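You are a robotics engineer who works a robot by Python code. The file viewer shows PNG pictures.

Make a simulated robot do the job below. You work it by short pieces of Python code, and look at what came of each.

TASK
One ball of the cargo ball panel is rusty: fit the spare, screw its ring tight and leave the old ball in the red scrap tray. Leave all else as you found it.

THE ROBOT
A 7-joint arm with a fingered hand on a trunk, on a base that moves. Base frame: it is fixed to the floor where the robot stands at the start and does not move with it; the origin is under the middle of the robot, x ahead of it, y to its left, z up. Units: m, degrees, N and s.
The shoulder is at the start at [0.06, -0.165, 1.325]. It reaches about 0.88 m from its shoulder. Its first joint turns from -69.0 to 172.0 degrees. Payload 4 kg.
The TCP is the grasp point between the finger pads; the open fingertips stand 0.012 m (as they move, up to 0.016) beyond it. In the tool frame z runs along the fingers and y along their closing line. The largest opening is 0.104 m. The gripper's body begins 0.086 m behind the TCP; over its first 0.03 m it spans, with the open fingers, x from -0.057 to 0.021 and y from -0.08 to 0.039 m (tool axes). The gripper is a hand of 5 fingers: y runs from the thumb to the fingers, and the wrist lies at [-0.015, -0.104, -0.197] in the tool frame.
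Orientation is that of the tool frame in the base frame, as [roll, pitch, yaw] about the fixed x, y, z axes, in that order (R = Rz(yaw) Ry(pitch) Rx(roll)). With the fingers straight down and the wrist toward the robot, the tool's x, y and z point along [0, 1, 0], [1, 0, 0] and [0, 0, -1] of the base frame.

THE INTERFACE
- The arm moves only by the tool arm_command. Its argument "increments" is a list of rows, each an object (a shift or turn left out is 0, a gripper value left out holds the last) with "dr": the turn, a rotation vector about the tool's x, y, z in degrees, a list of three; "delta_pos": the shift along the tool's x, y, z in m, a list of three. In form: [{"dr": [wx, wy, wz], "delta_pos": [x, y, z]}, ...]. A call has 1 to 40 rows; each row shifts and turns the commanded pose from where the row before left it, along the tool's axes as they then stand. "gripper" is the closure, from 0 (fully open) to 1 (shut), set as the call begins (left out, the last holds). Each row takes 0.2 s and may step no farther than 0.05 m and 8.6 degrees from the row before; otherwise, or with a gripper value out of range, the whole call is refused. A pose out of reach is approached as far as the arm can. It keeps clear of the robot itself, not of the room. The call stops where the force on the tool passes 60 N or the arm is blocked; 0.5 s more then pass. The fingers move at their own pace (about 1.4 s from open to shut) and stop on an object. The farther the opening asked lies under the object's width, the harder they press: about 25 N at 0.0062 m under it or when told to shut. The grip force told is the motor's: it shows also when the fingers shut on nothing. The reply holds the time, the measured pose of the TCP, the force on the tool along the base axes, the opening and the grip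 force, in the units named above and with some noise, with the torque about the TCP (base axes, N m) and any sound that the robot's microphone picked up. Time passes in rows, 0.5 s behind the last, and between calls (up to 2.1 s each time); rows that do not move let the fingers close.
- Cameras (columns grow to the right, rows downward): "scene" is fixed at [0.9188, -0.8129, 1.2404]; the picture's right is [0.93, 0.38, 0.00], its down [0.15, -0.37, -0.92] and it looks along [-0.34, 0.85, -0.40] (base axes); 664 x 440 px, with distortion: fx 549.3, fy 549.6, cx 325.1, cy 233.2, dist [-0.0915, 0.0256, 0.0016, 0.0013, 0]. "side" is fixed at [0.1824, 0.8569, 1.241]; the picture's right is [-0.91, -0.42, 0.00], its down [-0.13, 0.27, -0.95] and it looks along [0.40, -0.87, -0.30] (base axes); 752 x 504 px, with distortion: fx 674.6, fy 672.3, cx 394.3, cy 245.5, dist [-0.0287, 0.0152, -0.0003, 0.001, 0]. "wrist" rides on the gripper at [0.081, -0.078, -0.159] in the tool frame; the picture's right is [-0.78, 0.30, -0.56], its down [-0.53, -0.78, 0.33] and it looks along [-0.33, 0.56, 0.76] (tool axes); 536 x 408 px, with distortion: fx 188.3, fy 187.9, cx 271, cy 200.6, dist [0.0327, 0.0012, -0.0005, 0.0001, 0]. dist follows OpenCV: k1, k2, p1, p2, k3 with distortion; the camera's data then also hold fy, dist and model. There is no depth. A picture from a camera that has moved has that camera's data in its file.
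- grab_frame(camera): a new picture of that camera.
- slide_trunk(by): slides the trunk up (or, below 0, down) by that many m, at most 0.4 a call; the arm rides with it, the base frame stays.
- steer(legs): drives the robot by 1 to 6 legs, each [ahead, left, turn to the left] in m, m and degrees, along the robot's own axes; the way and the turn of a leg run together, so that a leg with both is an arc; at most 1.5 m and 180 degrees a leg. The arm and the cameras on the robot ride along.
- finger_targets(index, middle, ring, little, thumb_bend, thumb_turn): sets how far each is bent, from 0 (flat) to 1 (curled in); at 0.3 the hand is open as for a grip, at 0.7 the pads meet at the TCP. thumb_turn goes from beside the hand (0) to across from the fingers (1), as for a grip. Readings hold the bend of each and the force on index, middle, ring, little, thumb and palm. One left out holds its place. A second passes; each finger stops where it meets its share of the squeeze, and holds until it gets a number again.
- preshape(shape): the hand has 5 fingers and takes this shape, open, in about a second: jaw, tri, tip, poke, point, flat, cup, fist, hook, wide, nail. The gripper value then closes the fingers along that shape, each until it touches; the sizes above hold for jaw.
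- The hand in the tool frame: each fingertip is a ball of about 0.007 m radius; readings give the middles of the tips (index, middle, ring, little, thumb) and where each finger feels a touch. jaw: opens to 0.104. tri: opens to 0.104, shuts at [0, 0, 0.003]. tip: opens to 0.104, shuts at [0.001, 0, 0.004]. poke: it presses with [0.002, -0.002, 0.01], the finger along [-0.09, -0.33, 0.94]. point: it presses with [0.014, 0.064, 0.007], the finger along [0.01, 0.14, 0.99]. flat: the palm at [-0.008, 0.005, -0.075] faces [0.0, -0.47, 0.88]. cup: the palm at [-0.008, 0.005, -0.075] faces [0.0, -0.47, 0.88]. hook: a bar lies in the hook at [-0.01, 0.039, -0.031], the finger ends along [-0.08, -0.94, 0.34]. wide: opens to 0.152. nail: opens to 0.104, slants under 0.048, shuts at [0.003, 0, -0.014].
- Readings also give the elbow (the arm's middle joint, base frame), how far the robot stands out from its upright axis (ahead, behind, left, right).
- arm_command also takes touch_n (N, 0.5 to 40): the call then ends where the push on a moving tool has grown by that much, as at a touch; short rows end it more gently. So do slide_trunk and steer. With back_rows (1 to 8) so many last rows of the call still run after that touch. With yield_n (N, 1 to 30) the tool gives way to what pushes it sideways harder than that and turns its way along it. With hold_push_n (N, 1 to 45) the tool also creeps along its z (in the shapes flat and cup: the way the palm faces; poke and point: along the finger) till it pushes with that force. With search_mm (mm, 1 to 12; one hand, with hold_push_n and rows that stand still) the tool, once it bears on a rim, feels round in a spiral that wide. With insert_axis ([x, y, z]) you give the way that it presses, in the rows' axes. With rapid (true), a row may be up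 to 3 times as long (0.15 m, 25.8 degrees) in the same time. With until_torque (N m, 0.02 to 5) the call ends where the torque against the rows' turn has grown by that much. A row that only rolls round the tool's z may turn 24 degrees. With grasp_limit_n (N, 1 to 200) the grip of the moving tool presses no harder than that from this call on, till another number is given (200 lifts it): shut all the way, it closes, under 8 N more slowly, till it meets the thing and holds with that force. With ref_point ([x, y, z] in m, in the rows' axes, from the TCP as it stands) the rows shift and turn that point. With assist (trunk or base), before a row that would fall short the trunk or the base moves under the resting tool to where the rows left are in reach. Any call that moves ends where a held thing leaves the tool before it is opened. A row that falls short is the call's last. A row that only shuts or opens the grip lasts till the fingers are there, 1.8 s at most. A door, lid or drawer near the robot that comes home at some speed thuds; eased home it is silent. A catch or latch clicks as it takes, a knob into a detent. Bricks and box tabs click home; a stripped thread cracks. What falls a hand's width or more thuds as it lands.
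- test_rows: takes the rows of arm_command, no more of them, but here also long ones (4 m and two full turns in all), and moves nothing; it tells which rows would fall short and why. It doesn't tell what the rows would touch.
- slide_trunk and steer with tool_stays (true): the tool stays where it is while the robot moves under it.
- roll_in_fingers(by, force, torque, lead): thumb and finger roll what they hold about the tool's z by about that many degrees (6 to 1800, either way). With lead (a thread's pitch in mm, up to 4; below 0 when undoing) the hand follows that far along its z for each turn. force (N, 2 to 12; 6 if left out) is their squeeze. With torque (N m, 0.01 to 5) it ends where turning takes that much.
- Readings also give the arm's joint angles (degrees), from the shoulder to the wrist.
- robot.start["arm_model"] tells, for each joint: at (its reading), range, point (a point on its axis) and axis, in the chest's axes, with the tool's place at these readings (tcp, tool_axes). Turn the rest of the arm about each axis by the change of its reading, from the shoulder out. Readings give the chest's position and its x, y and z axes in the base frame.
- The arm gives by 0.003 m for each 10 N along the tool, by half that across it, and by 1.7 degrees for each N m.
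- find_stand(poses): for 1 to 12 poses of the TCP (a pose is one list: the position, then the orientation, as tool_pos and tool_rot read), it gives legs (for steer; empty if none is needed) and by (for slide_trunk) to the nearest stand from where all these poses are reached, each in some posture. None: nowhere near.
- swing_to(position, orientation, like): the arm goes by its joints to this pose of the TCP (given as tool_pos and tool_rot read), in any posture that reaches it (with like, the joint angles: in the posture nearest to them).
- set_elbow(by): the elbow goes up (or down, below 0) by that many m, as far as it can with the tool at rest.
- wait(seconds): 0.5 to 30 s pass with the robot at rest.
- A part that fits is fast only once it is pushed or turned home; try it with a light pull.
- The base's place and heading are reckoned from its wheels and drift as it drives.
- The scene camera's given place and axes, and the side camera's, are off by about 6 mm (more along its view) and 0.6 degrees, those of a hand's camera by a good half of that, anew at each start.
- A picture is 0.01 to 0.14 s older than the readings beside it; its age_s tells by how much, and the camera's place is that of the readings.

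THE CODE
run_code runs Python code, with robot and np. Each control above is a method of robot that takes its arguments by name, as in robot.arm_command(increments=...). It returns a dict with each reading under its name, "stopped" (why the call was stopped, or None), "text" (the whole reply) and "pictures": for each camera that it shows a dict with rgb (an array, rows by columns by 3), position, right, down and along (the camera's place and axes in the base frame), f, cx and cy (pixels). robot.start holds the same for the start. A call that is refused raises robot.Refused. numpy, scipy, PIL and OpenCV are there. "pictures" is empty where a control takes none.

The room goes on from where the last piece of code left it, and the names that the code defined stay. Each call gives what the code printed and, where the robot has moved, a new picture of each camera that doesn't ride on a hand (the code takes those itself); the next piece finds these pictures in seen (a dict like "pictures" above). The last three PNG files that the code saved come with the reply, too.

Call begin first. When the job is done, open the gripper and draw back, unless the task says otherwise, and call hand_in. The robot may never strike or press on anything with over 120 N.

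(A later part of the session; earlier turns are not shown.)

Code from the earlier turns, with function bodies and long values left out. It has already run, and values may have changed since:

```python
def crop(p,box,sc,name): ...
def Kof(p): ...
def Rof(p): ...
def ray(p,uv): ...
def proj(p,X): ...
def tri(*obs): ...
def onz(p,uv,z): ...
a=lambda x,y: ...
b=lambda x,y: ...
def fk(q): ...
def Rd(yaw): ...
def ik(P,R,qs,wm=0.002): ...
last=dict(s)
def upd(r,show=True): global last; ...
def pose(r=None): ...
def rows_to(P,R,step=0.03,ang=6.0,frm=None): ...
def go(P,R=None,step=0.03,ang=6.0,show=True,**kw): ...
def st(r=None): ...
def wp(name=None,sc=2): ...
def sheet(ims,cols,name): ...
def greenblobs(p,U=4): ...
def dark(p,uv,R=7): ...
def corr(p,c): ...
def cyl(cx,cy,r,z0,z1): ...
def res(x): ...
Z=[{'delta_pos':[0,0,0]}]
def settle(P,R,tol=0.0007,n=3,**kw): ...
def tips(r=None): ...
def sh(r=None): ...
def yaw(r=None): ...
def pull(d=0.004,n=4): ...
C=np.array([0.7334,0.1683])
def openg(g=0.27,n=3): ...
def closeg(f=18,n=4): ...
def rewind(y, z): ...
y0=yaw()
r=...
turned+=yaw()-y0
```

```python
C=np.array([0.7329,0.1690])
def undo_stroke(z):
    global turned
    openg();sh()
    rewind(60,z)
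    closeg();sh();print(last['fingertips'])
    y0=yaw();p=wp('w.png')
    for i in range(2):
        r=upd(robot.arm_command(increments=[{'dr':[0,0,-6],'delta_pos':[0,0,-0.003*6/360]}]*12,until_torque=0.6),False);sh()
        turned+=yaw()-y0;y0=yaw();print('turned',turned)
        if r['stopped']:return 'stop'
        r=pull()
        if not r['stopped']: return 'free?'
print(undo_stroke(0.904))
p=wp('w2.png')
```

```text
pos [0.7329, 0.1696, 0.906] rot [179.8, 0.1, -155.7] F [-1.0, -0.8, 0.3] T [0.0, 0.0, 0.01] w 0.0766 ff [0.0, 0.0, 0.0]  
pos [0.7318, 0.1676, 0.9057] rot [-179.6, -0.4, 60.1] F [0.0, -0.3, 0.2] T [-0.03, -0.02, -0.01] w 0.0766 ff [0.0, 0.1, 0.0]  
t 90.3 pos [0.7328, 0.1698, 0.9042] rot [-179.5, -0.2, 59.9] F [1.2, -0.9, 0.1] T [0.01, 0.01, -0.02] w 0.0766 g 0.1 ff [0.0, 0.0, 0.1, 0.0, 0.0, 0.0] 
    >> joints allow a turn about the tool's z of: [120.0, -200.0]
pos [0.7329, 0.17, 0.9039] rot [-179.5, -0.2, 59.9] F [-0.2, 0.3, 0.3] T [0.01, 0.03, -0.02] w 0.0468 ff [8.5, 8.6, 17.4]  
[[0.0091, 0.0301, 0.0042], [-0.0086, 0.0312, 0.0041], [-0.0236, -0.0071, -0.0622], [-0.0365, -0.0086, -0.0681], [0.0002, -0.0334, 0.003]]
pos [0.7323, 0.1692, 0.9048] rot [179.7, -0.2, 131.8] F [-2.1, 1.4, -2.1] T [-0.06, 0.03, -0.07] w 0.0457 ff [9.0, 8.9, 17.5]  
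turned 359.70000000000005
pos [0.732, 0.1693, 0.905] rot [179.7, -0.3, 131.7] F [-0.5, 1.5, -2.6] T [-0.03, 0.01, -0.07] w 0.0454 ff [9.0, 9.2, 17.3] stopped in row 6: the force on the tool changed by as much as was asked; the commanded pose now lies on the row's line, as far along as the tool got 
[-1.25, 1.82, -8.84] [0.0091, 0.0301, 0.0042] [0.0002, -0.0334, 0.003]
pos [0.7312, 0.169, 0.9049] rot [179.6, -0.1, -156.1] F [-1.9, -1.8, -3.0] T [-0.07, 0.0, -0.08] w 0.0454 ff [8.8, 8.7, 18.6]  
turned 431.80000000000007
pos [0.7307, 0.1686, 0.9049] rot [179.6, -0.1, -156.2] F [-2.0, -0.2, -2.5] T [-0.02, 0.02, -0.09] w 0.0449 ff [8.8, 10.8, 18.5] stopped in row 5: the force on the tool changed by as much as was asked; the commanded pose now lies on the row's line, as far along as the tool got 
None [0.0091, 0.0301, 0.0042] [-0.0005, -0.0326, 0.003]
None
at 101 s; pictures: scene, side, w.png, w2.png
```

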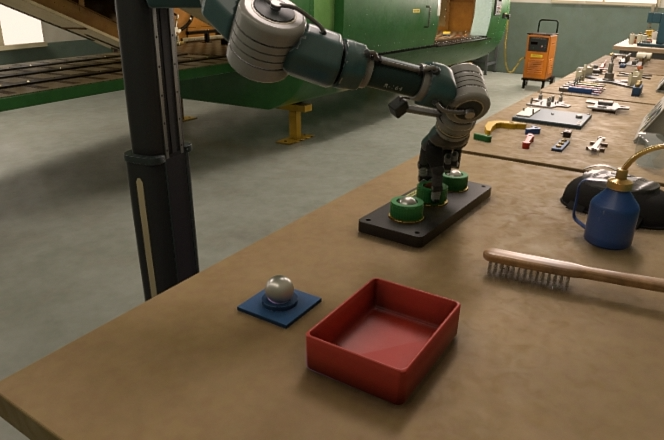

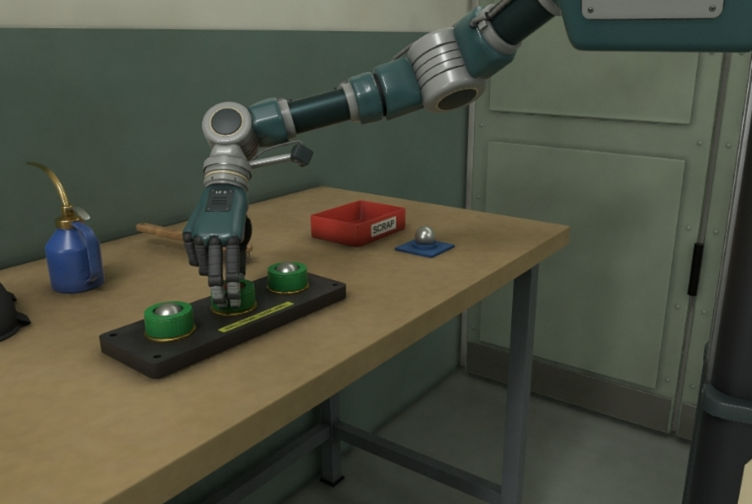

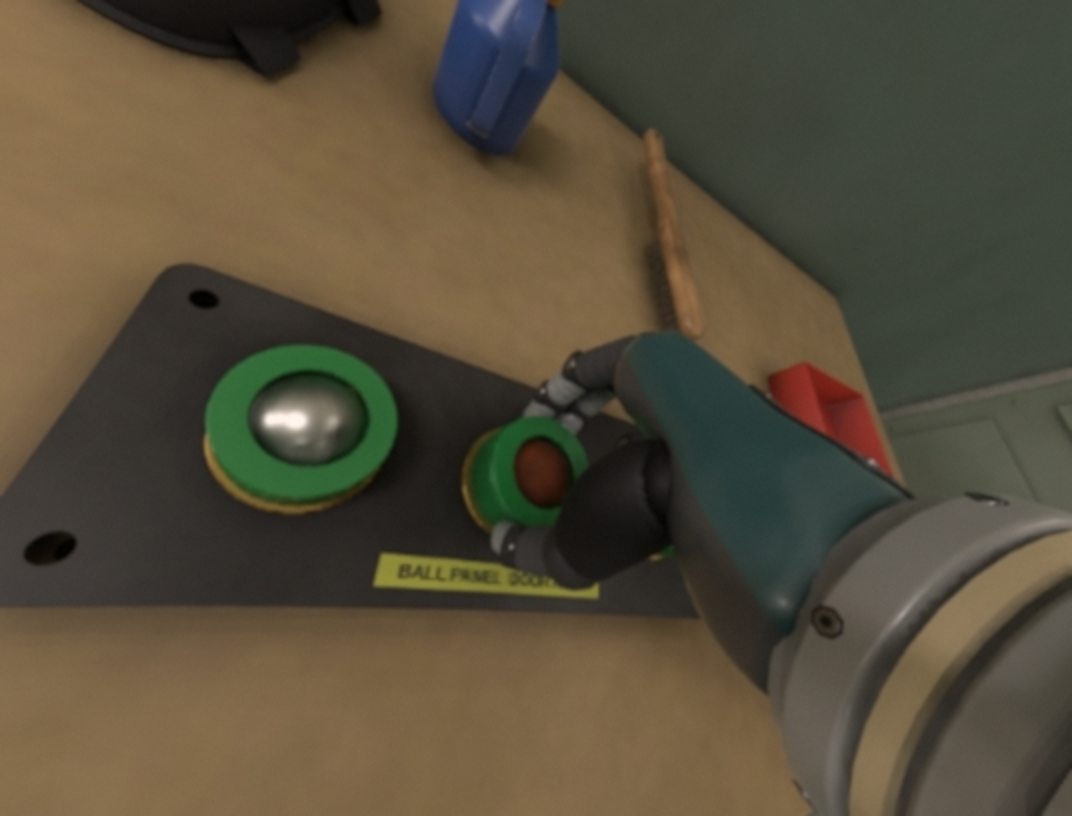

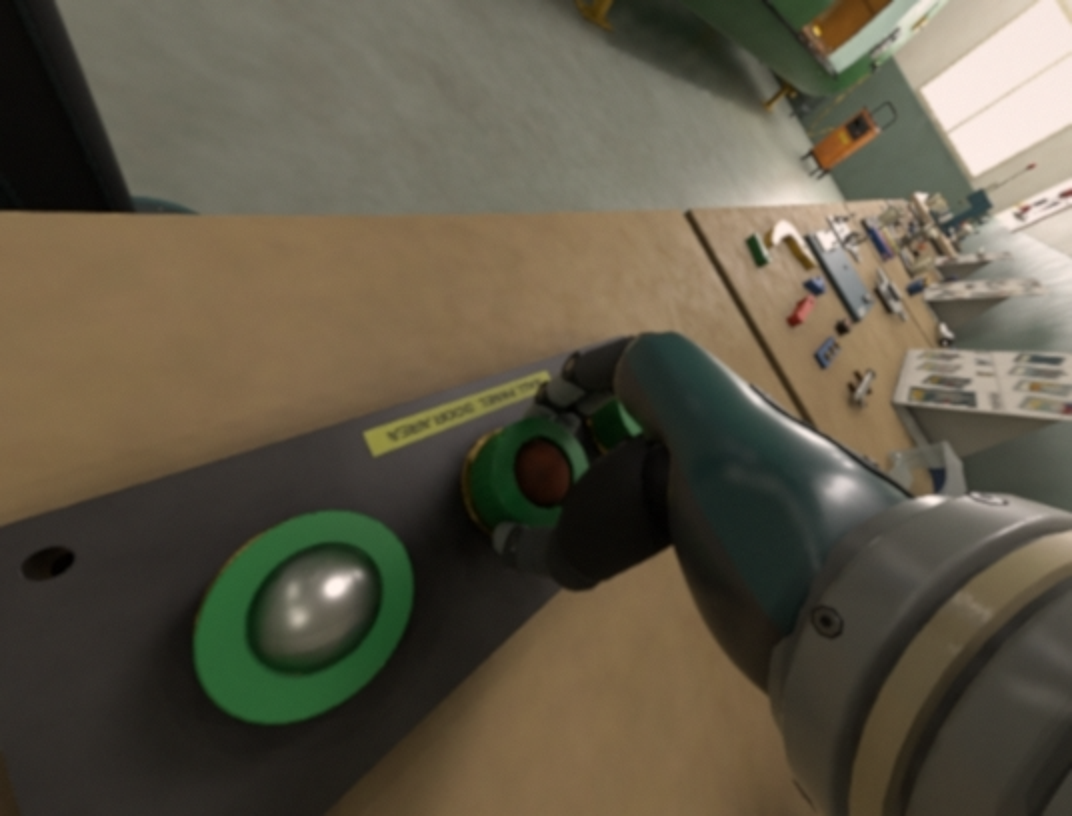

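```python
C=np.array([0.7323,0.1688])
print(undo_stroke(0.9045))
crop(robot.grab_frame(camera='side')['pictures']['side'],(130,230,330,350),5,'b.png')
```

```text
pos [0.7323, 0.1683, 0.9068] rot [179.5, -0.1, -156.2] F [-0.1, 0.4, 0.4] T [-0.02, 0.02, 0.0] w 0.0782 ff [0.1, 0.0, 0.1]  
pos [0.7314, 0.1669, 0.9054] rot [-179.5, 0.1, 60.1] F [0.7, -0.4, 0.1] T [-0.03, -0.04, -0.03] w 0.0782 ff [0.0, 0.1, 0.1]  
t 109.8 pos [0.7332, 0.1672, 0.903] rot [-179.8, 0.4, 60.1] F [0.8, 0.1, -0.3] T [-0.01, 0.01, 0.0] w 0.0782 g 0.1 ff [0.0, 0.0, 0.0, 0.0, 0.0, 0.0] 
    >> joints allow a turn about the tool's z of: [120.0, -200.0]
pos [0.7336, 0.1671, 0.9027] rot [-179.8, 0.4, 60.1] F [1.7, -0.1, -0.3] T [0.0, 0.0, -0.07] w 0.0473 ff [9.1, 9.9, 16.9]  
[[0.0092, 0.029, 0.0043], [-0.0084, 0.029, 0.0038], [-0.0242, -0.0068, -0.0624], [-0.0365, -0.0079, -0.0673], [0.0001, -0.0352, 0.0031]]
pos [0.7329, 0.1689, 0.9049] rot [-180.0, -0.5, 132.1] F [2.0, 3.2, -1.9] T [0.02, 0.0, 0.0] w 0.0465 ff [9.6, 10.7, 16.3]  
turned 503.80000000000007
pos [0.7326, 0.1691, 0.9049] rot [179.9, -0.5, 132.1] F [3.1, 1.1, -1.0] T [-0.02, -0.07, -0.05] w 0.0463 ff [8.9, 10.8, 16.4] stopped in row 5: the force on the tool changed by as much as was asked; the commanded pose now lies on the row's line, as far along as the tool got 
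None [0.0089, 0.0299, 0.0044] [-0.001, -0.0339, 0.0031]
pos [0.7326, 0.1701, 0.9054] rot [179.4, -0.3, -155.6] F [-0.8, 0.1, -2.3] T [-0.08, -0.05, -0.02] w 0.0456 ff [8.6, 9.1, 16.9]  
turned 576.1000000000001
pos [0.7319, 0.1696, 0.9053] rot [179.3, -0.3, -155.8] F [-1.3, 1.8, -1.9] T [-0.02, -0.02, -0.05] w 0.0455 ff [8.3, 10.1, 16.4] stopped in row 5: the force on the tool changed by as much as was asked; the commanded pose now lies on the row's line, as far along as the tool got 
None [0.0092, 0.0289, 0.0048] [-0.0007, -0.0343, 0.0028]
None
at 121 s; pictures: scene, side, w.png, b.png
```

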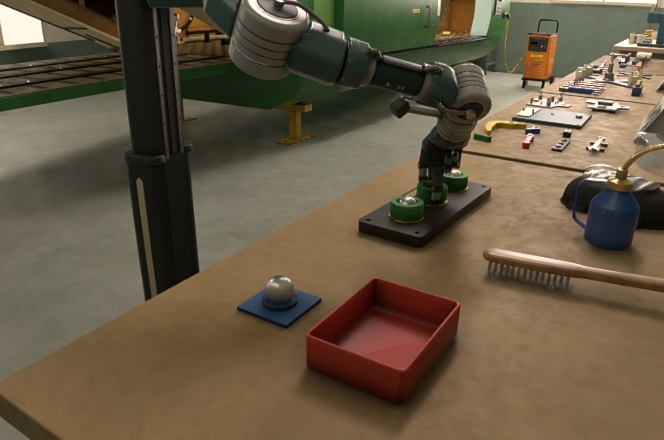

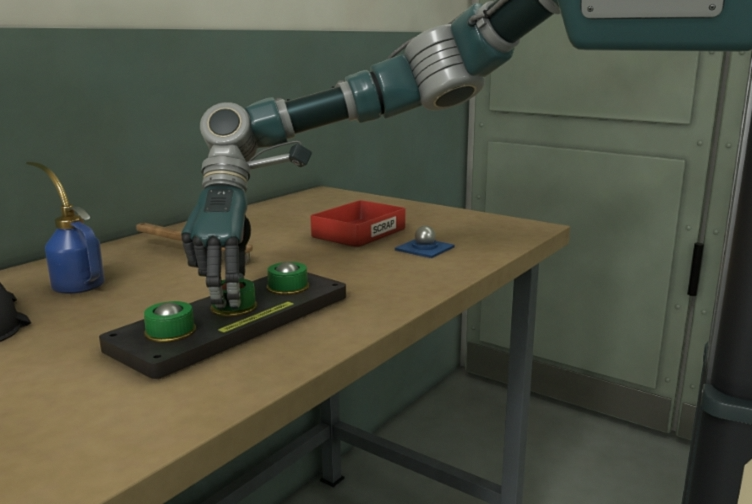

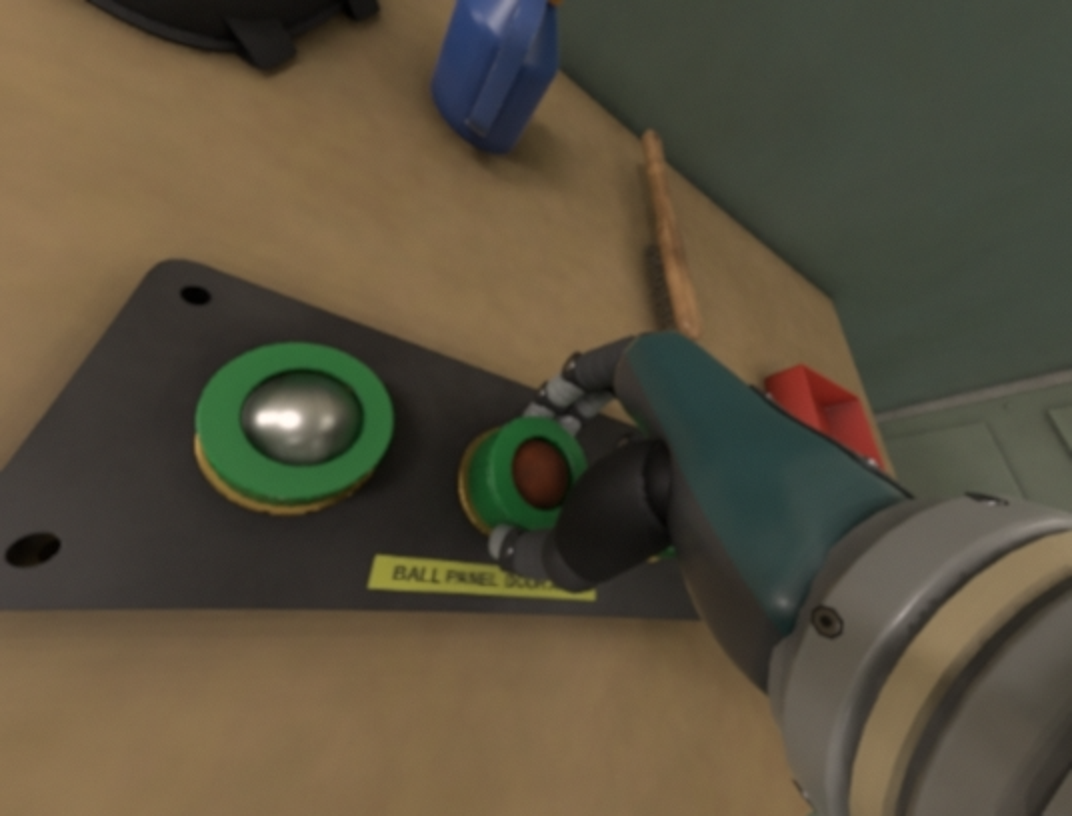

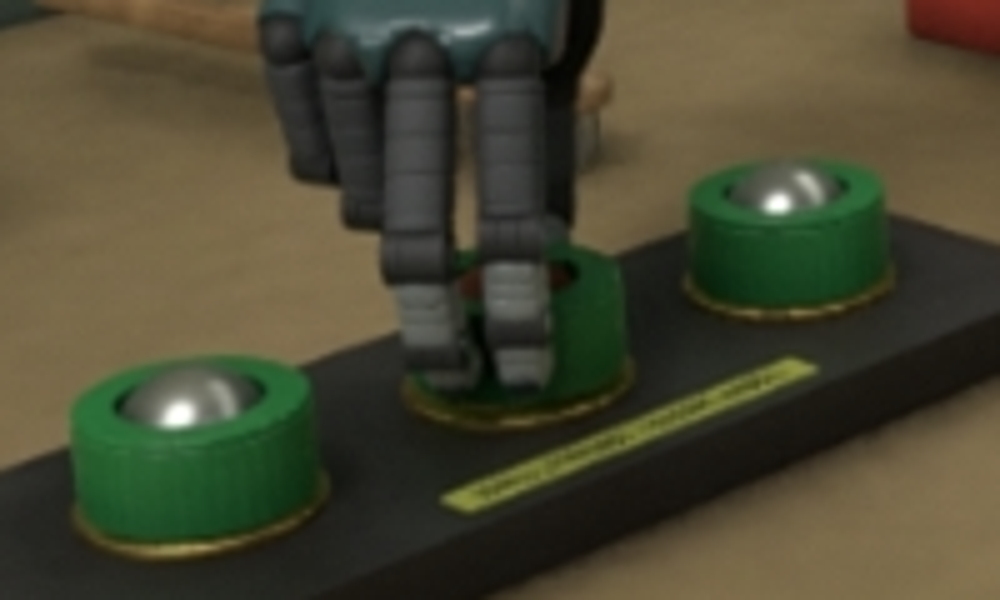

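```python
out=undo_stroke(0.9055);print(out)
if out is None:
    out=undo_stroke(0.9063);print(out)
crop(robot.grab_frame(camera='side')['pictures']['side'],(130,230,330,350),5,'b.png')
```

```text
pos [0.7317, 0.1695, 0.9058] rot [179.3, -0.4, -155.7] F [1.3, 1.1, 0.3] T [-0.01, 0.01, 0.02] w 0.0774 ff [0.1, 0.0, 0.1]  
pos [0.7312, 0.1687, 0.9051] rot [-179.6, -0.2, 60.0] F [0.2, 0.1, 0.2] T [0.02, 0.0, 0.02] w 0.0774 ff [0.0, 0.0, 0.1]  
t 129.5 pos [0.7334, 0.169, 0.905] rot [179.5, 0.0, 59.6] F [-0.3, 0.2, -0.3] T [0.01, 0.03, -0.03] w 0.0774 g 0.0 ff [0.1, 0.0, 0.0, 0.1, 0.0, 0.0] 
    >> joints allow a turn about the tool's z of: [120.0, -210.0]
pos [0.7338, 0.1681, 0.9052] rot [179.5, 0.0, 59.6] F [0.4, -1.2, -0.7] T [-0.01, 0.03, -0.04] w 0.0467 ff [8.5, 9.2, 16.4]  
[[0.0089, 0.0301, 0.0042], [-0.0091, 0.029, 0.0041], [-0.0255, -0.0065, -0.0608], [-0.036, -0.0074, -0.0666], [0.0004, -0.035, 0.0026]]
pos [0.7345, 0.1695, 0.9055] rot [179.5, 0.2, 131.8] F [2.6, 0.4, -0.1] T [-0.04, 0.0, -0.05] w 0.046 ff [9.8, 10.0, 16.8]  
turned 648.3000000000002
pos [0.734, 0.1695, 0.9055] rot [179.4, 0.2, 131.8] F [4.1, 1.8, -0.6] T [0.01, -0.07, -0.01] w 0.0448 ff [10.5, 10.6, 17.1] stopped in row 4: the force on the tool changed by as much as was asked; the commanded pose now lies on the row's line, as far along as the tool got 
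None [0.0089, 0.0301, 0.0042] [0.0001, -0.0342, 0.0035]
pos [0.733, 0.1703, 0.9071] rot [-179.9, 0.4, -156.5] F [2.7, 4.0, -2.0] T [0.12, 0.0, -0.05] w 0.0448 ff [9.5, 11.2, 17.0]  
turned 720.0000000000002
pos [0.733, 0.1705, 0.9071] rot [179.8, 0.3, -156.4] F [1.4, 2.5, -2.2] T [0.05, 0.03, -0.03] w 0.0448 ff [9.4, 10.6, 17.4] stopped in row 6: the force on the tool changed by as much as was asked; the commanded pose now lies on the row's line, as far along as the tool got 
[1.7, 4.83, -9.86] [0.0089, 0.0301, 0.0042] [-0.0001, -0.0344, 0.0033]
None
pos [0.7326, 0.1708, 0.9084] rot [180.0, 0.3, -156.5] F [0.0, 0.1, 0.9] T [0.0, 0.01, 0.02] w 0.0779 ff [0.0, 0.0, 0.0]  
pos [0.7311, 0.1688, 0.9076] rot [179.9, -0.6, 60.1] F [0.7, -0.9, 0.4] T [0.02, -0.03, 0.0] w 0.0779 ff [0.0, 0.1, 0.0]  
t 148.6 pos [0.7317, 0.167, 0.9054] rot [-179.6, -0.1, 60.3] F [-0.2, -0.4, 0.7] T [-0.03, -0.02, 0.03] w 0.0779 g 0.1 ff [0.0, 0.0, 0.0, 0.0, 0.1, 0.0] 
    >> joints allow a turn about the tool's z of: [80.0, -210.0]
pos [0.7325, 0.169, 0.9056] rot [-179.7, -0.1, 60.2] F [1.3, -1.3, -0.2] T [-0.03, -0.03, -0.05] w 0.0465 ff [10.0, 9.1, 17.2]  
[[0.009, 0.0308, 0.0043], [-0.0091, 0.0315, 0.0038], [-0.0242, -0.0069, -0.0624], [-0.0359, -0.0076, -0.0666], [0.0001, -0.0325, 0.004]]
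pos [0.7337, 0.1684, 0.907] rot [179.9, 0.1, 131.7] F [0.4, -0.6, -0.2] T [-0.04, 0.01, -0.07] w 0.0462 ff [9.1, 8.8, 17.6]  
turned 791.5000000000002
pos [0.7336, 0.1683, 0.9071] rot [180.0, -0.1, 132.1] F [1.6, 0.3, 0.0] T [-0.06, 0.02, -0.05] w 0.0458 ff [9.6, 8.9, 17.0] stopped in row 5: the force on the tool changed by as much as was asked; the commanded pose now lies on the row's line, as far along as the tool got 
None [0.009, 0.0308, 0.0043] [0.0001, -0.0325, 0.004]
pos [0.7327, 0.1688, 0.9076] rot [179.8, 0.0, -156.2] F [1.5, 0.0, -2.0] T [-0.03, -0.02, -0.05] w 0.0455 ff [9.2, 8.7, 17.5]  
turned 863.6000000000003
pos [0.7326, 0.1686, 0.9077] rot [179.8, 0.0, -156.2] F [-0.9, 1.9, -1.2] T [-0.06, -0.06, -0.08] w 0.0454 ff [9.4, 9.1, 16.8] stopped in row 5: the force on the tool changed by as much as was asked; the commanded pose now lies on the row's line, as far along as the tool got 
None [0.009, 0.0308, 0.0043] [0.0001, -0.0325, 0.004]
None
at 159 s; pictures: scene, side, w.png, b.png
```

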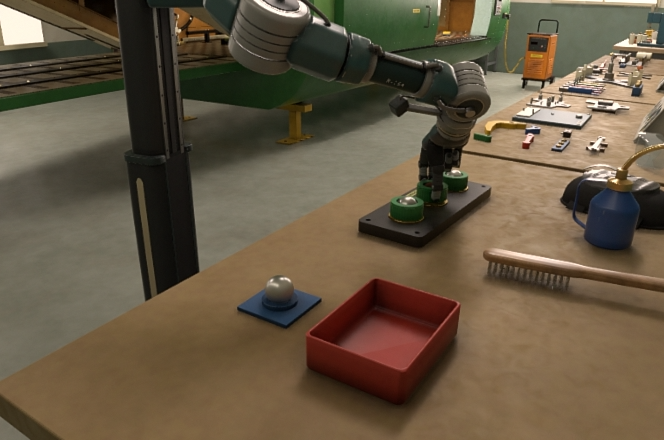

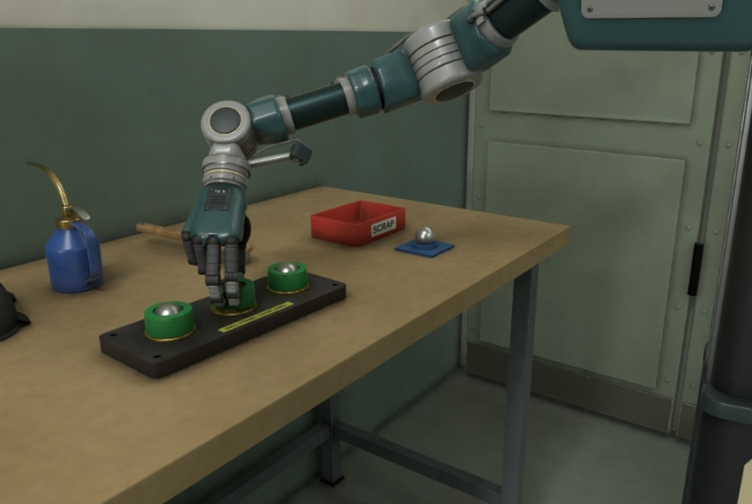

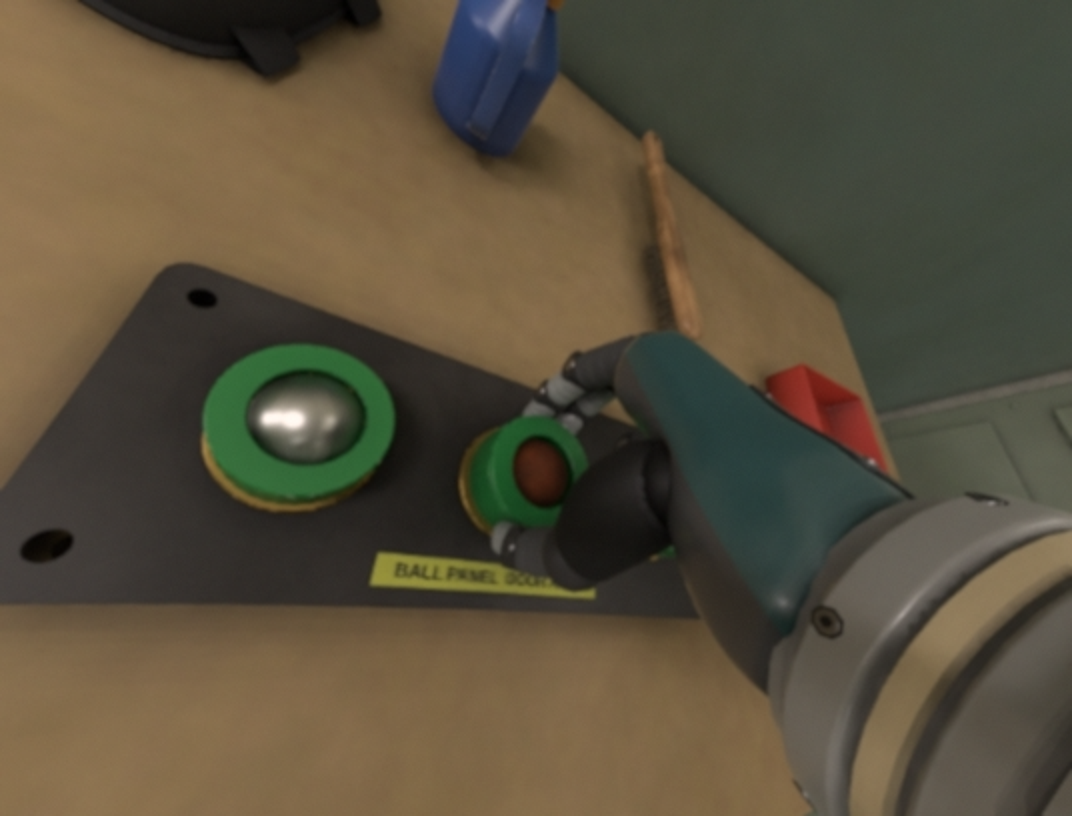

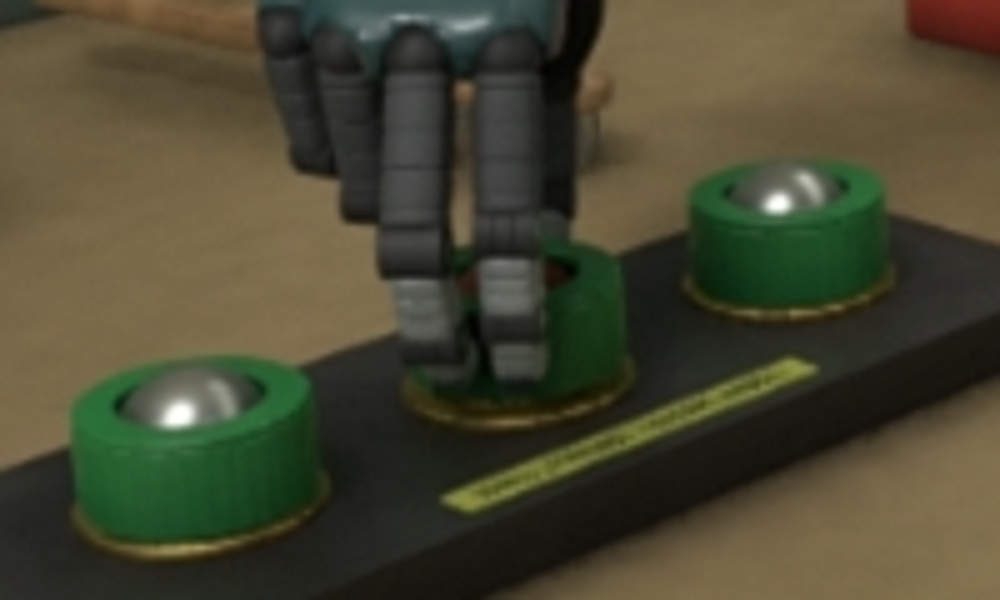

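```python
C=np.array([0.7327,0.1688])
out=undo_stroke(0.906);print(out)
if out is None:
    out=undo_stroke(0.9066);print(out)
crop(robot.grab_frame(camera='side')['pictures']['side'],(130,230,330,350),5,'b.png')
```

```text
pos [0.7318, 0.1699, 0.9082] rot [179.9, 0.0, -156.1] F [0.3, -0.1, 0.8] T [-0.01, -0.02, 0.04] w 0.0775 ff [0.1, 0.0, 0.0]  
pos [0.7317, 0.1697, 0.9087] rot [180.0, -0.1, 59.8] F [-1.2, 0.2, -0.4] T [-0.04, 0.01, 0.02] w 0.0775 ff [0.0, 0.1, 0.0]  
t 167.9 pos [0.7332, 0.1686, 0.9048] rot [-179.9, 0.0, 60.3] F [0.1, 0.0, -0.2] T [-0.02, 0.0, 0.0] w 0.0775 g 0.0 ff [0.0, 0.0, 0.0, 0.1, 0.1, 0.0] 
    >> joints allow a turn about the tool's z of: [80.0, -210.0]
pos [0.7344, 0.1694, 0.9062] rot [-180.0, 0.0, 60.3] F [1.7, -0.3, 0.1] T [-0.02, -0.02, 0.03] w 0.0463 ff [8.8, 10.1, 17.8]  
[[0.0089, 0.03, 0.0037], [-0.0087, 0.0309, 0.0035], [-0.0249, -0.0066, -0.0627], [-0.0356, -0.0072, -0.0678], [-0.0005, -0.0329, 0.003]]
pos [0.7321, 0.1694, 0.9069] rot [179.9, 0.0, 131.9] F [1.9, 3.2, -0.8] T [-0.03, 0.06, -0.05] w 0.0451 ff [9.3, 10.2, 16.2]  
turned 935.2000000000003
pos [0.7316, 0.1694, 0.907] rot [179.9, -0.2, 132.4] F [3.2, 2.3, -1.2] T [-0.02, -0.01, 0.02] w 0.0451 ff [9.0, 10.6, 16.3] stopped in row 6: the force on the tool changed by as much as was asked; the commanded pose now lies on the row's line, as far along as the tool got 
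[3.2, 4.49, -7.22] [0.0095, 0.031, 0.0043] [-0.0005, -0.0326, 0.0034]
pos [0.7309, 0.168, 0.9054] rot [179.9, 0.0, -155.8] F [-0.4, 0.0, -2.5] T [-0.06, -0.02, -0.07] w 0.0457 ff [7.7, 9.0, 16.8]  
turned 1007.5000000000002
pos [0.7309, 0.1679, 0.9055] rot [179.8, 0.0, -155.9] F [-0.3, 0.7, -1.3] T [-0.03, 0.0, 0.0] w 0.0457 ff [7.9, 9.3, 16.4] stopped in row 5: the force on the tool changed by as much as was asked; the commanded pose now lies on the row's line, as far along as the tool got 
None [0.009, 0.0303, 0.0041] [-0.0001, -0.0336, 0.0034]
None
pos [0.7307, 0.1688, 0.9079] rot [179.8, 0.0, -155.8] F [-0.3, 0.2, 0.3] T [-0.03, -0.01, -0.01] w 0.0786 ff [0.0, 0.0, 0.1]  
pos [0.7301, 0.1686, 0.9064] rot [-179.9, 0.3, 59.8] F [0.7, 0.1, 0.5] T [-0.01, 0.01, 0.02] w 0.0783 ff [0.0, 0.0, 0.0]  
t 187.4 pos [0.7328, 0.1688, 0.907] rot [179.9, -0.1, 59.9] F [0.2, -0.6, 0.0] T [0.0, -0.01, -0.01] w 0.0783 g 0.0 ff [0.0, 0.0, 0.1, 0.0, 0.0, 0.1] 
    >> mean force: [-0.08, 0.12, 0.26]
    >> joints allow a turn about the tool's z of: [70.0, -210.0]
pos [0.7339, 0.1692, 0.9075] rot [179.7, 0.0, 59.9] F [1.2, -1.0, -1.6] T [0.0, -0.02, 0.01] w 0.046 ff [8.0, 9.9, 16.4]  
[[0.0077, 0.0296, 0.0041], [-0.0092, 0.03, 0.0046], [-0.025, -0.0074, -0.0635], [-0.0357, -0.0076, -0.069], [0.0, -0.0347, 0.0022]]
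pos [0.7336, 0.17, 0.9074] rot [179.9, 0.0, 132.2] F [2.2, 2.6, -0.6] T [0.01, -0.02, -0.05] w 0.0455 ff [9.1, 11.0, 16.9]  
turned 1079.8000000000002
pos [0.7335, 0.1698, 0.9075] rot [179.7, 0.2, 132.4] F [3.7, 1.4, 0.4] T [0.04, -0.07, -0.02] w 0.0454 ff [9.4, 10.9, 15.8] stopped in row 6: the force on the tool changed by as much as was asked; the commanded pose now lies on the row's line, as far along as the tool got 
[2.99, 4.06, -7.16] [0.0077, 0.0296, 0.0041] [0.0, -0.0347, 0.0022]
pos [0.7319, 0.1702, 0.9098] rot [179.7, 0.2, -155.5] F [-2.1, -0.2, -1.7] T [0.0, -0.01, -0.03] w 0.0451 ff [8.7, 9.6, 17.2]  
turned 1152.1000000000001
pos [0.7316, 0.1701, 0.9098] rot [-179.9, 0.0, -155.6] F [-1.6, 0.0, 0.0] T [0.07, 0.0, -0.06] w 0.0452 ff [8.6, 10.2, 16.8] stopped in row 5: the force on the tool changed by as much as was asked; the commanded pose now lies on the row's line, as far along as the tool got 
None [0.0077, 0.0296, 0.0041] [0.0016, -0.0346, 0.0034]
None
at 198 s; pictures: scene, side, w.png, b.png
```

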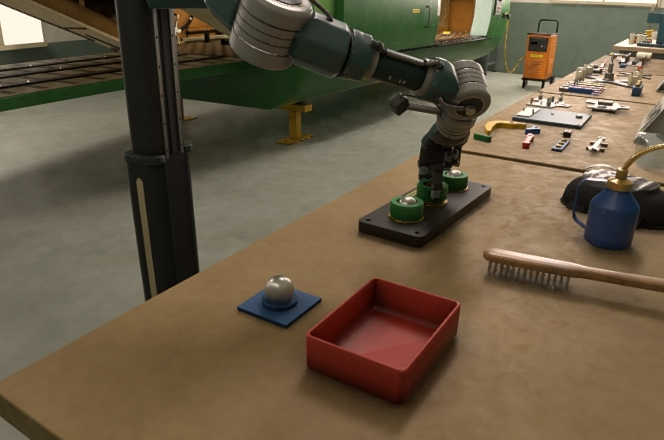

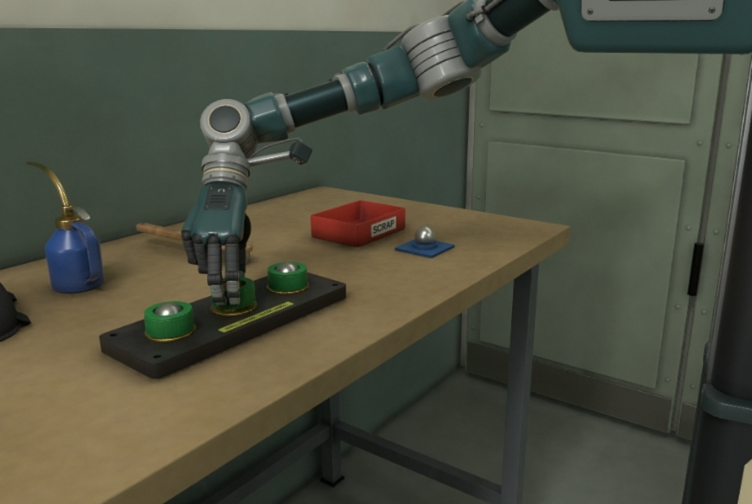

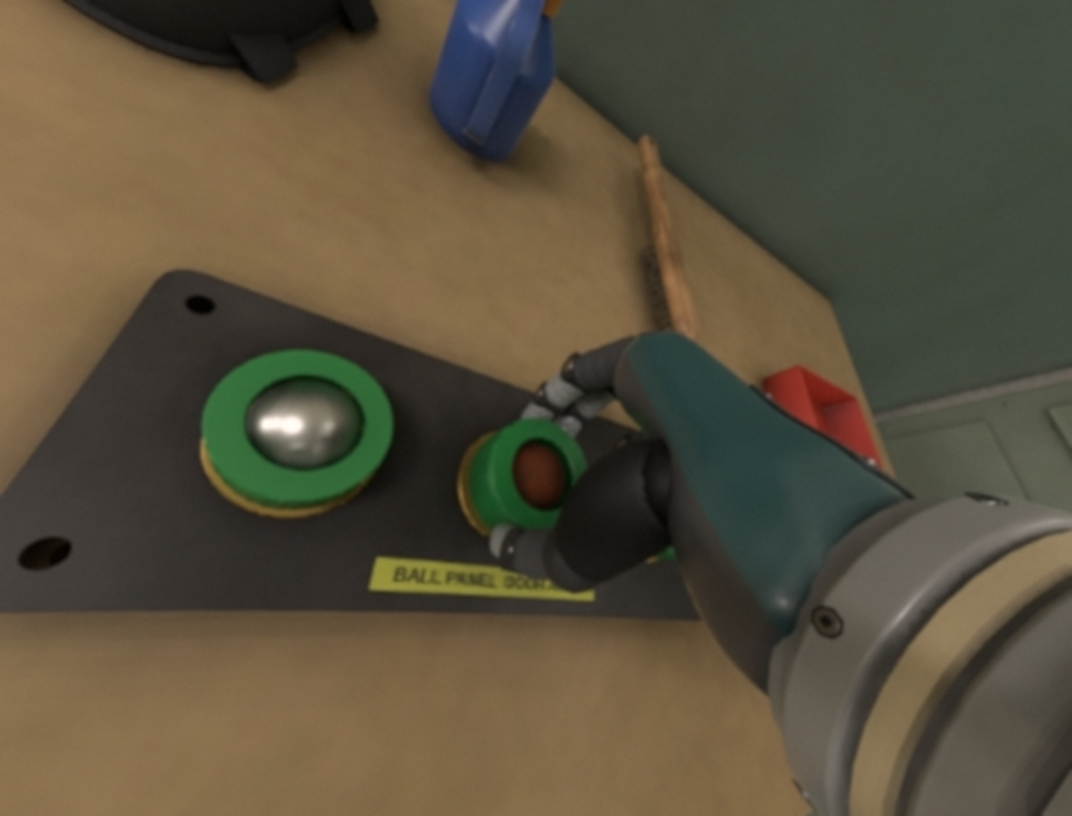

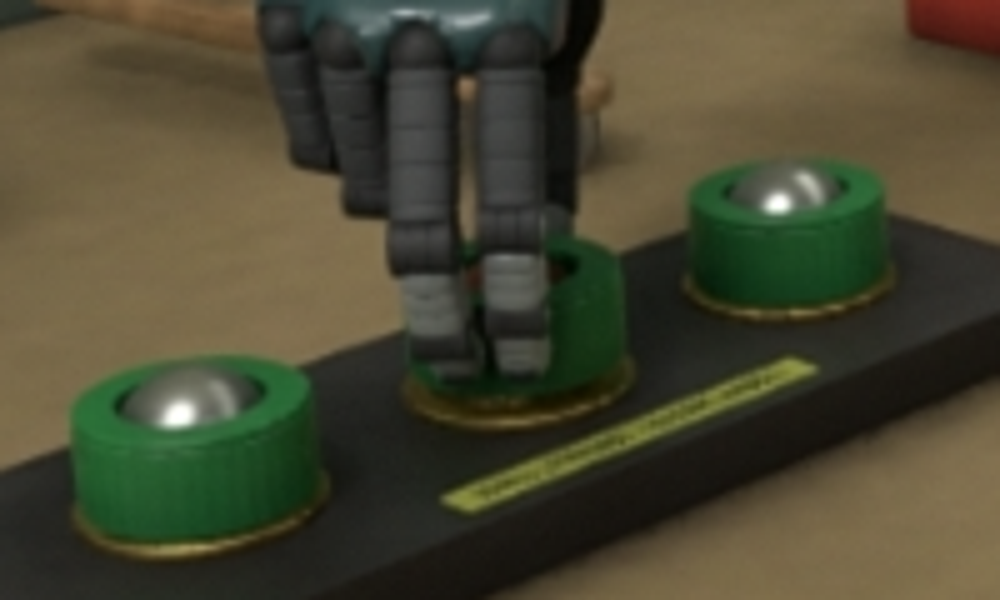

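```python
print(last['joint angles'],last['elbow'],last['chest position'])
out=undo_stroke(0.9075);print(out)
if out is None:
    out=undo_stroke(0.908);print(out)
print(last['joint angles'],last['elbow'],last['chest position'])
crop(robot.grab_frame(camera='side')['pictures']['side'],(130,230,330,350),5,'b.png')
```

```text
[58.7, 20.8, -80.4, 59.5, 104.1, -67.7, -88.0] [0.5383, -0.0987, 1.203] [0.2036, 0.1673, 1.3716]
pos [0.7315, 0.1711, 0.9089] rot [-179.8, 0.0, -155.5] F [-0.1, -0.3, 1.3] T [-0.02, 0.01, -0.03] w 0.0765 ff [0.0, 0.0, 0.0]  
pos [0.731, 0.1708, 0.9091] rot [179.6, 0.0, 59.7] F [-0.2, 0.4, 0.2] T [0.03, -0.02, 0.03] w 0.0765 ff [0.0, 0.0, 0.1]  
t 206.9 pos [0.7329, 0.169, 0.9085] rot [180.0, 0.0, 59.9] F [-0.6, 0.0, -0.8] T [0.01, -0.01, 0.0] w 0.0765 g 0.1 ff [0.0, 0.1, 0.0, 0.0, 0.0, 0.0] 
    >> joints allow a turn about the tool's z of: [70.0, -230.0]
pos [0.7333, 0.1687, 0.9086] rot [179.8, 0.0, 59.7] F [-0.3, 1.0, -1.0] T [-0.04, 0.0, -0.07] w 0.0469 ff [8.7, 8.4, 16.6]  
[[0.0087, 0.0295, 0.0046], [-0.0088, 0.03, 0.0042], [-0.0252, -0.0073, -0.0617], [-0.0365, -0.0074, -0.0678], [-0.0003, -0.0336, 0.0027]]
pos [0.733, 0.1695, 0.9089] rot [179.8, 0.2, 132.4] F [-2.4, 2.5, -1.3] T [0.0, -0.01, -0.04] w 0.0461 ff [8.9, 8.1, 17.5]  
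turned 1224.8000000000002
pos [0.7326, 0.1692, 0.909] rot [179.7, 0.3, 132.2] F [0.4, 2.4, -1.6] T [0.03, -0.01, -0.02] w 0.0456 ff [9.2, 8.8, 16.6] stopped in row 6: the force on the tool changed by as much as was asked; the commanded pose now lies on the row's line, as far along as the tool got 
[0.76, 2.93, -8.46] [0.0094, 0.0303, 0.0045] [0.0011, -0.0342, 0.0029]
pos [0.7327, 0.1697, 0.9105] rot [180.0, 0.3, -155.5] F [-2.7, 0.1, -0.8] T [-0.01, 0.03, -0.01] w 0.0454 ff [8.9, 9.0, 16.0]  
turned 1296.9
pos [0.7336, 0.1692, 0.9152] rot [-179.8, 0.3, -155.8] F [0.2, -0.1, -1.2] T [0.01, 0.0, -0.01] w 0.0453 ff [8.3, 9.1, 16.6]  
[-0.36, -0.1, -0.77] [0.0099, 0.029, 0.0042] [-0.0003, -0.0338, 0.0032]
free?
[60.3, 21.6, -82.4, 60.8, 105.8, -66.8, -87.2] [0.5401, -0.1038, 1.2094] [0.2034, 0.1661, 1.3693]
at 218 s; pictures: scene, side, w.png, b.png
```

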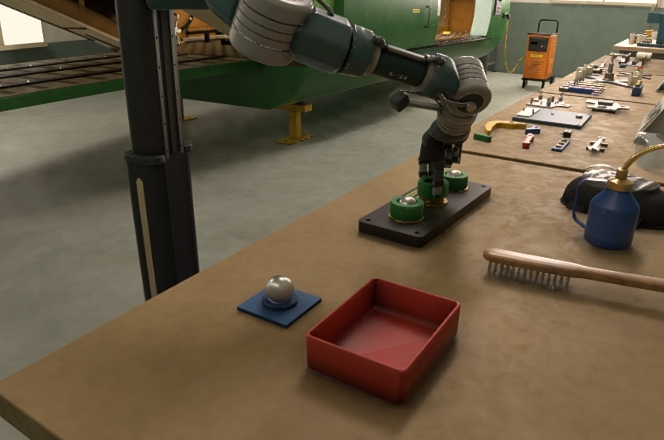

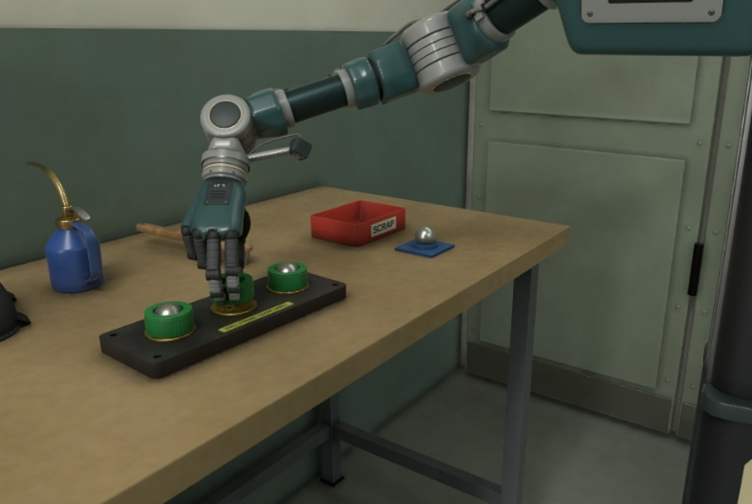

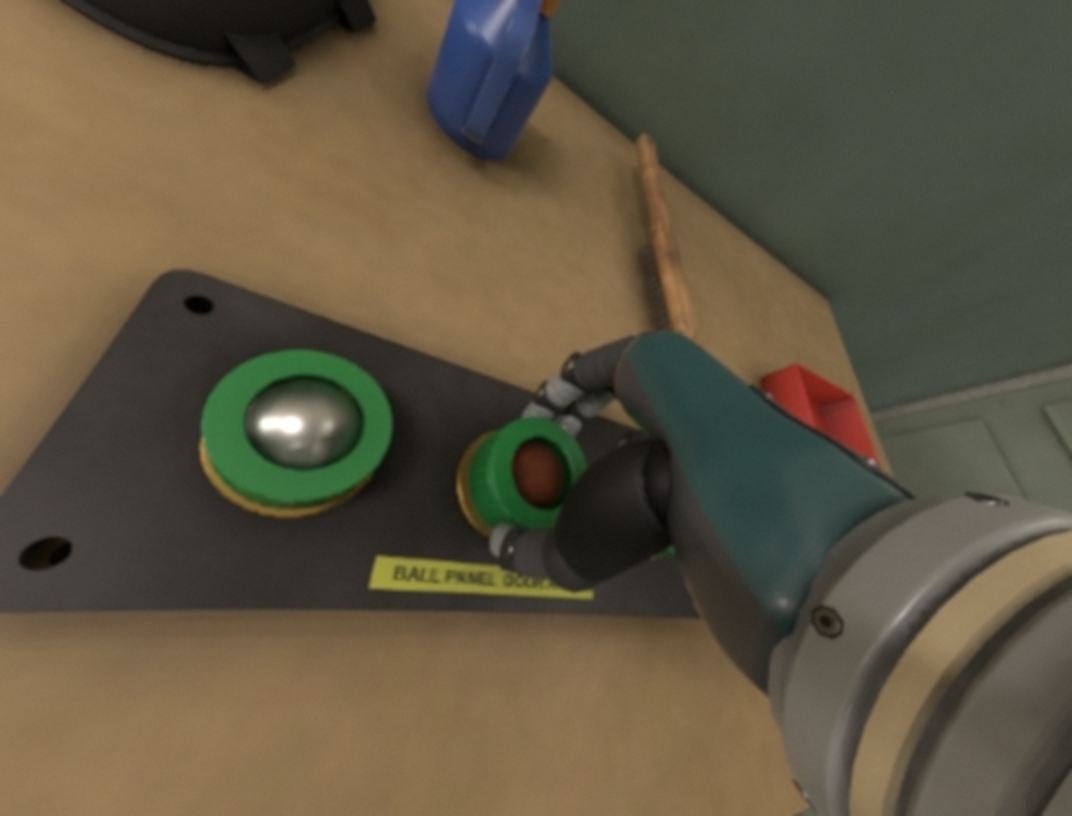

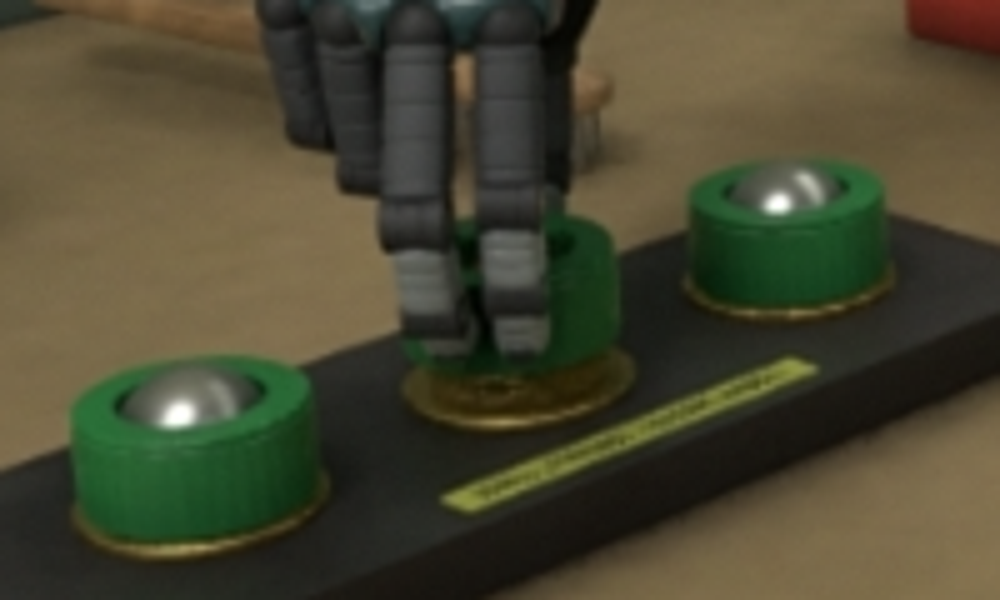

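```python
p0,R=pose()
r=go([0.7330,0.1693,0.935],R,step=0.003,touch_n=5)
if not r['stopped']:
    r=go([0.7330,0.1693,0.975],R,step=0.008,touch_n=5)
if not r['stopped']:
    go([0.7330,0.1693,0.98],130,ang=5)
    print(last['fingertips'])
crop(robot.grab_frame(camera='side')['pictures']['side'],(130,210,330,350),5,'b.png')
crop(robot.grab_frame(camera='scene')['pictures']['scene'],(370,120,500,230),7,'a.png')
p=wp('w.png')
```

```text
t 219.9 pos [0.7323, 0.1693, 0.9334] rot [-179.8, 0.3, -155.8] F [0.0, -0.2, 0.0] T [0.01, 0.01, -0.01] w 0.0453 g 18.1 ff [8.4, 9.2, 0.0, 0.0, 16.7, 0.1] 
    >> touch: [[0.0079, 0.0255, 0.0043], [-0.0085, 0.0261, 0.0038], -, -, [-0.0025, -0.0291, 0.0031]]
    >> joints allow a turn about the tool's z of: [240.0, -100.0]
t 222.0 pos [0.7325, 0.169, 0.9752] rot [-179.8, 0.3, -155.8] F [-0.8, -0.5, -0.6] T [0.0, -0.04, -0.04] w 0.0455 g 18.2 ff [8.5, 9.0, 0.0, 0.0, 16.5, 0.1] 
    >> touch: [[0.0085, 0.0247, 0.0044], [-0.008, 0.0261, 0.004], -, -, [-0.001, -0.0291, 0.0033]]
    >> joints allow a turn about the tool's z of: [230.0, -100.0]
t 225.4 pos [0.7309, 0.1692, 0.9805] rot [-179.8, -0.4, 129.8] F [-0.4, 0.6, 0.4] T [0.0, 0.06, 0.03] w 0.0457 g 18.5 ff [9.7, 9.2, 0.0, 0.0, 17.0, 0.0] 
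    >> touch: [[0.0072, 0.0248, 0.004], [-0.0081, 0.0253, 0.0033], -, -, [-0.0011, -0.0294, 0.0031]]
    >> joints allow a turn about the tool's z of: [150.0, -180.0]
[[0.0081, 0.0289, 0.0044], [-0.0088, 0.03, 0.0042], [-0.0257, -0.0042, -0.0656], [-0.0369, -0.0065, -0.07], [-0.0003, -0.0338, 0.0032]]
at 225 s; pictures: scene, side, b.png, a.png, w.png
```

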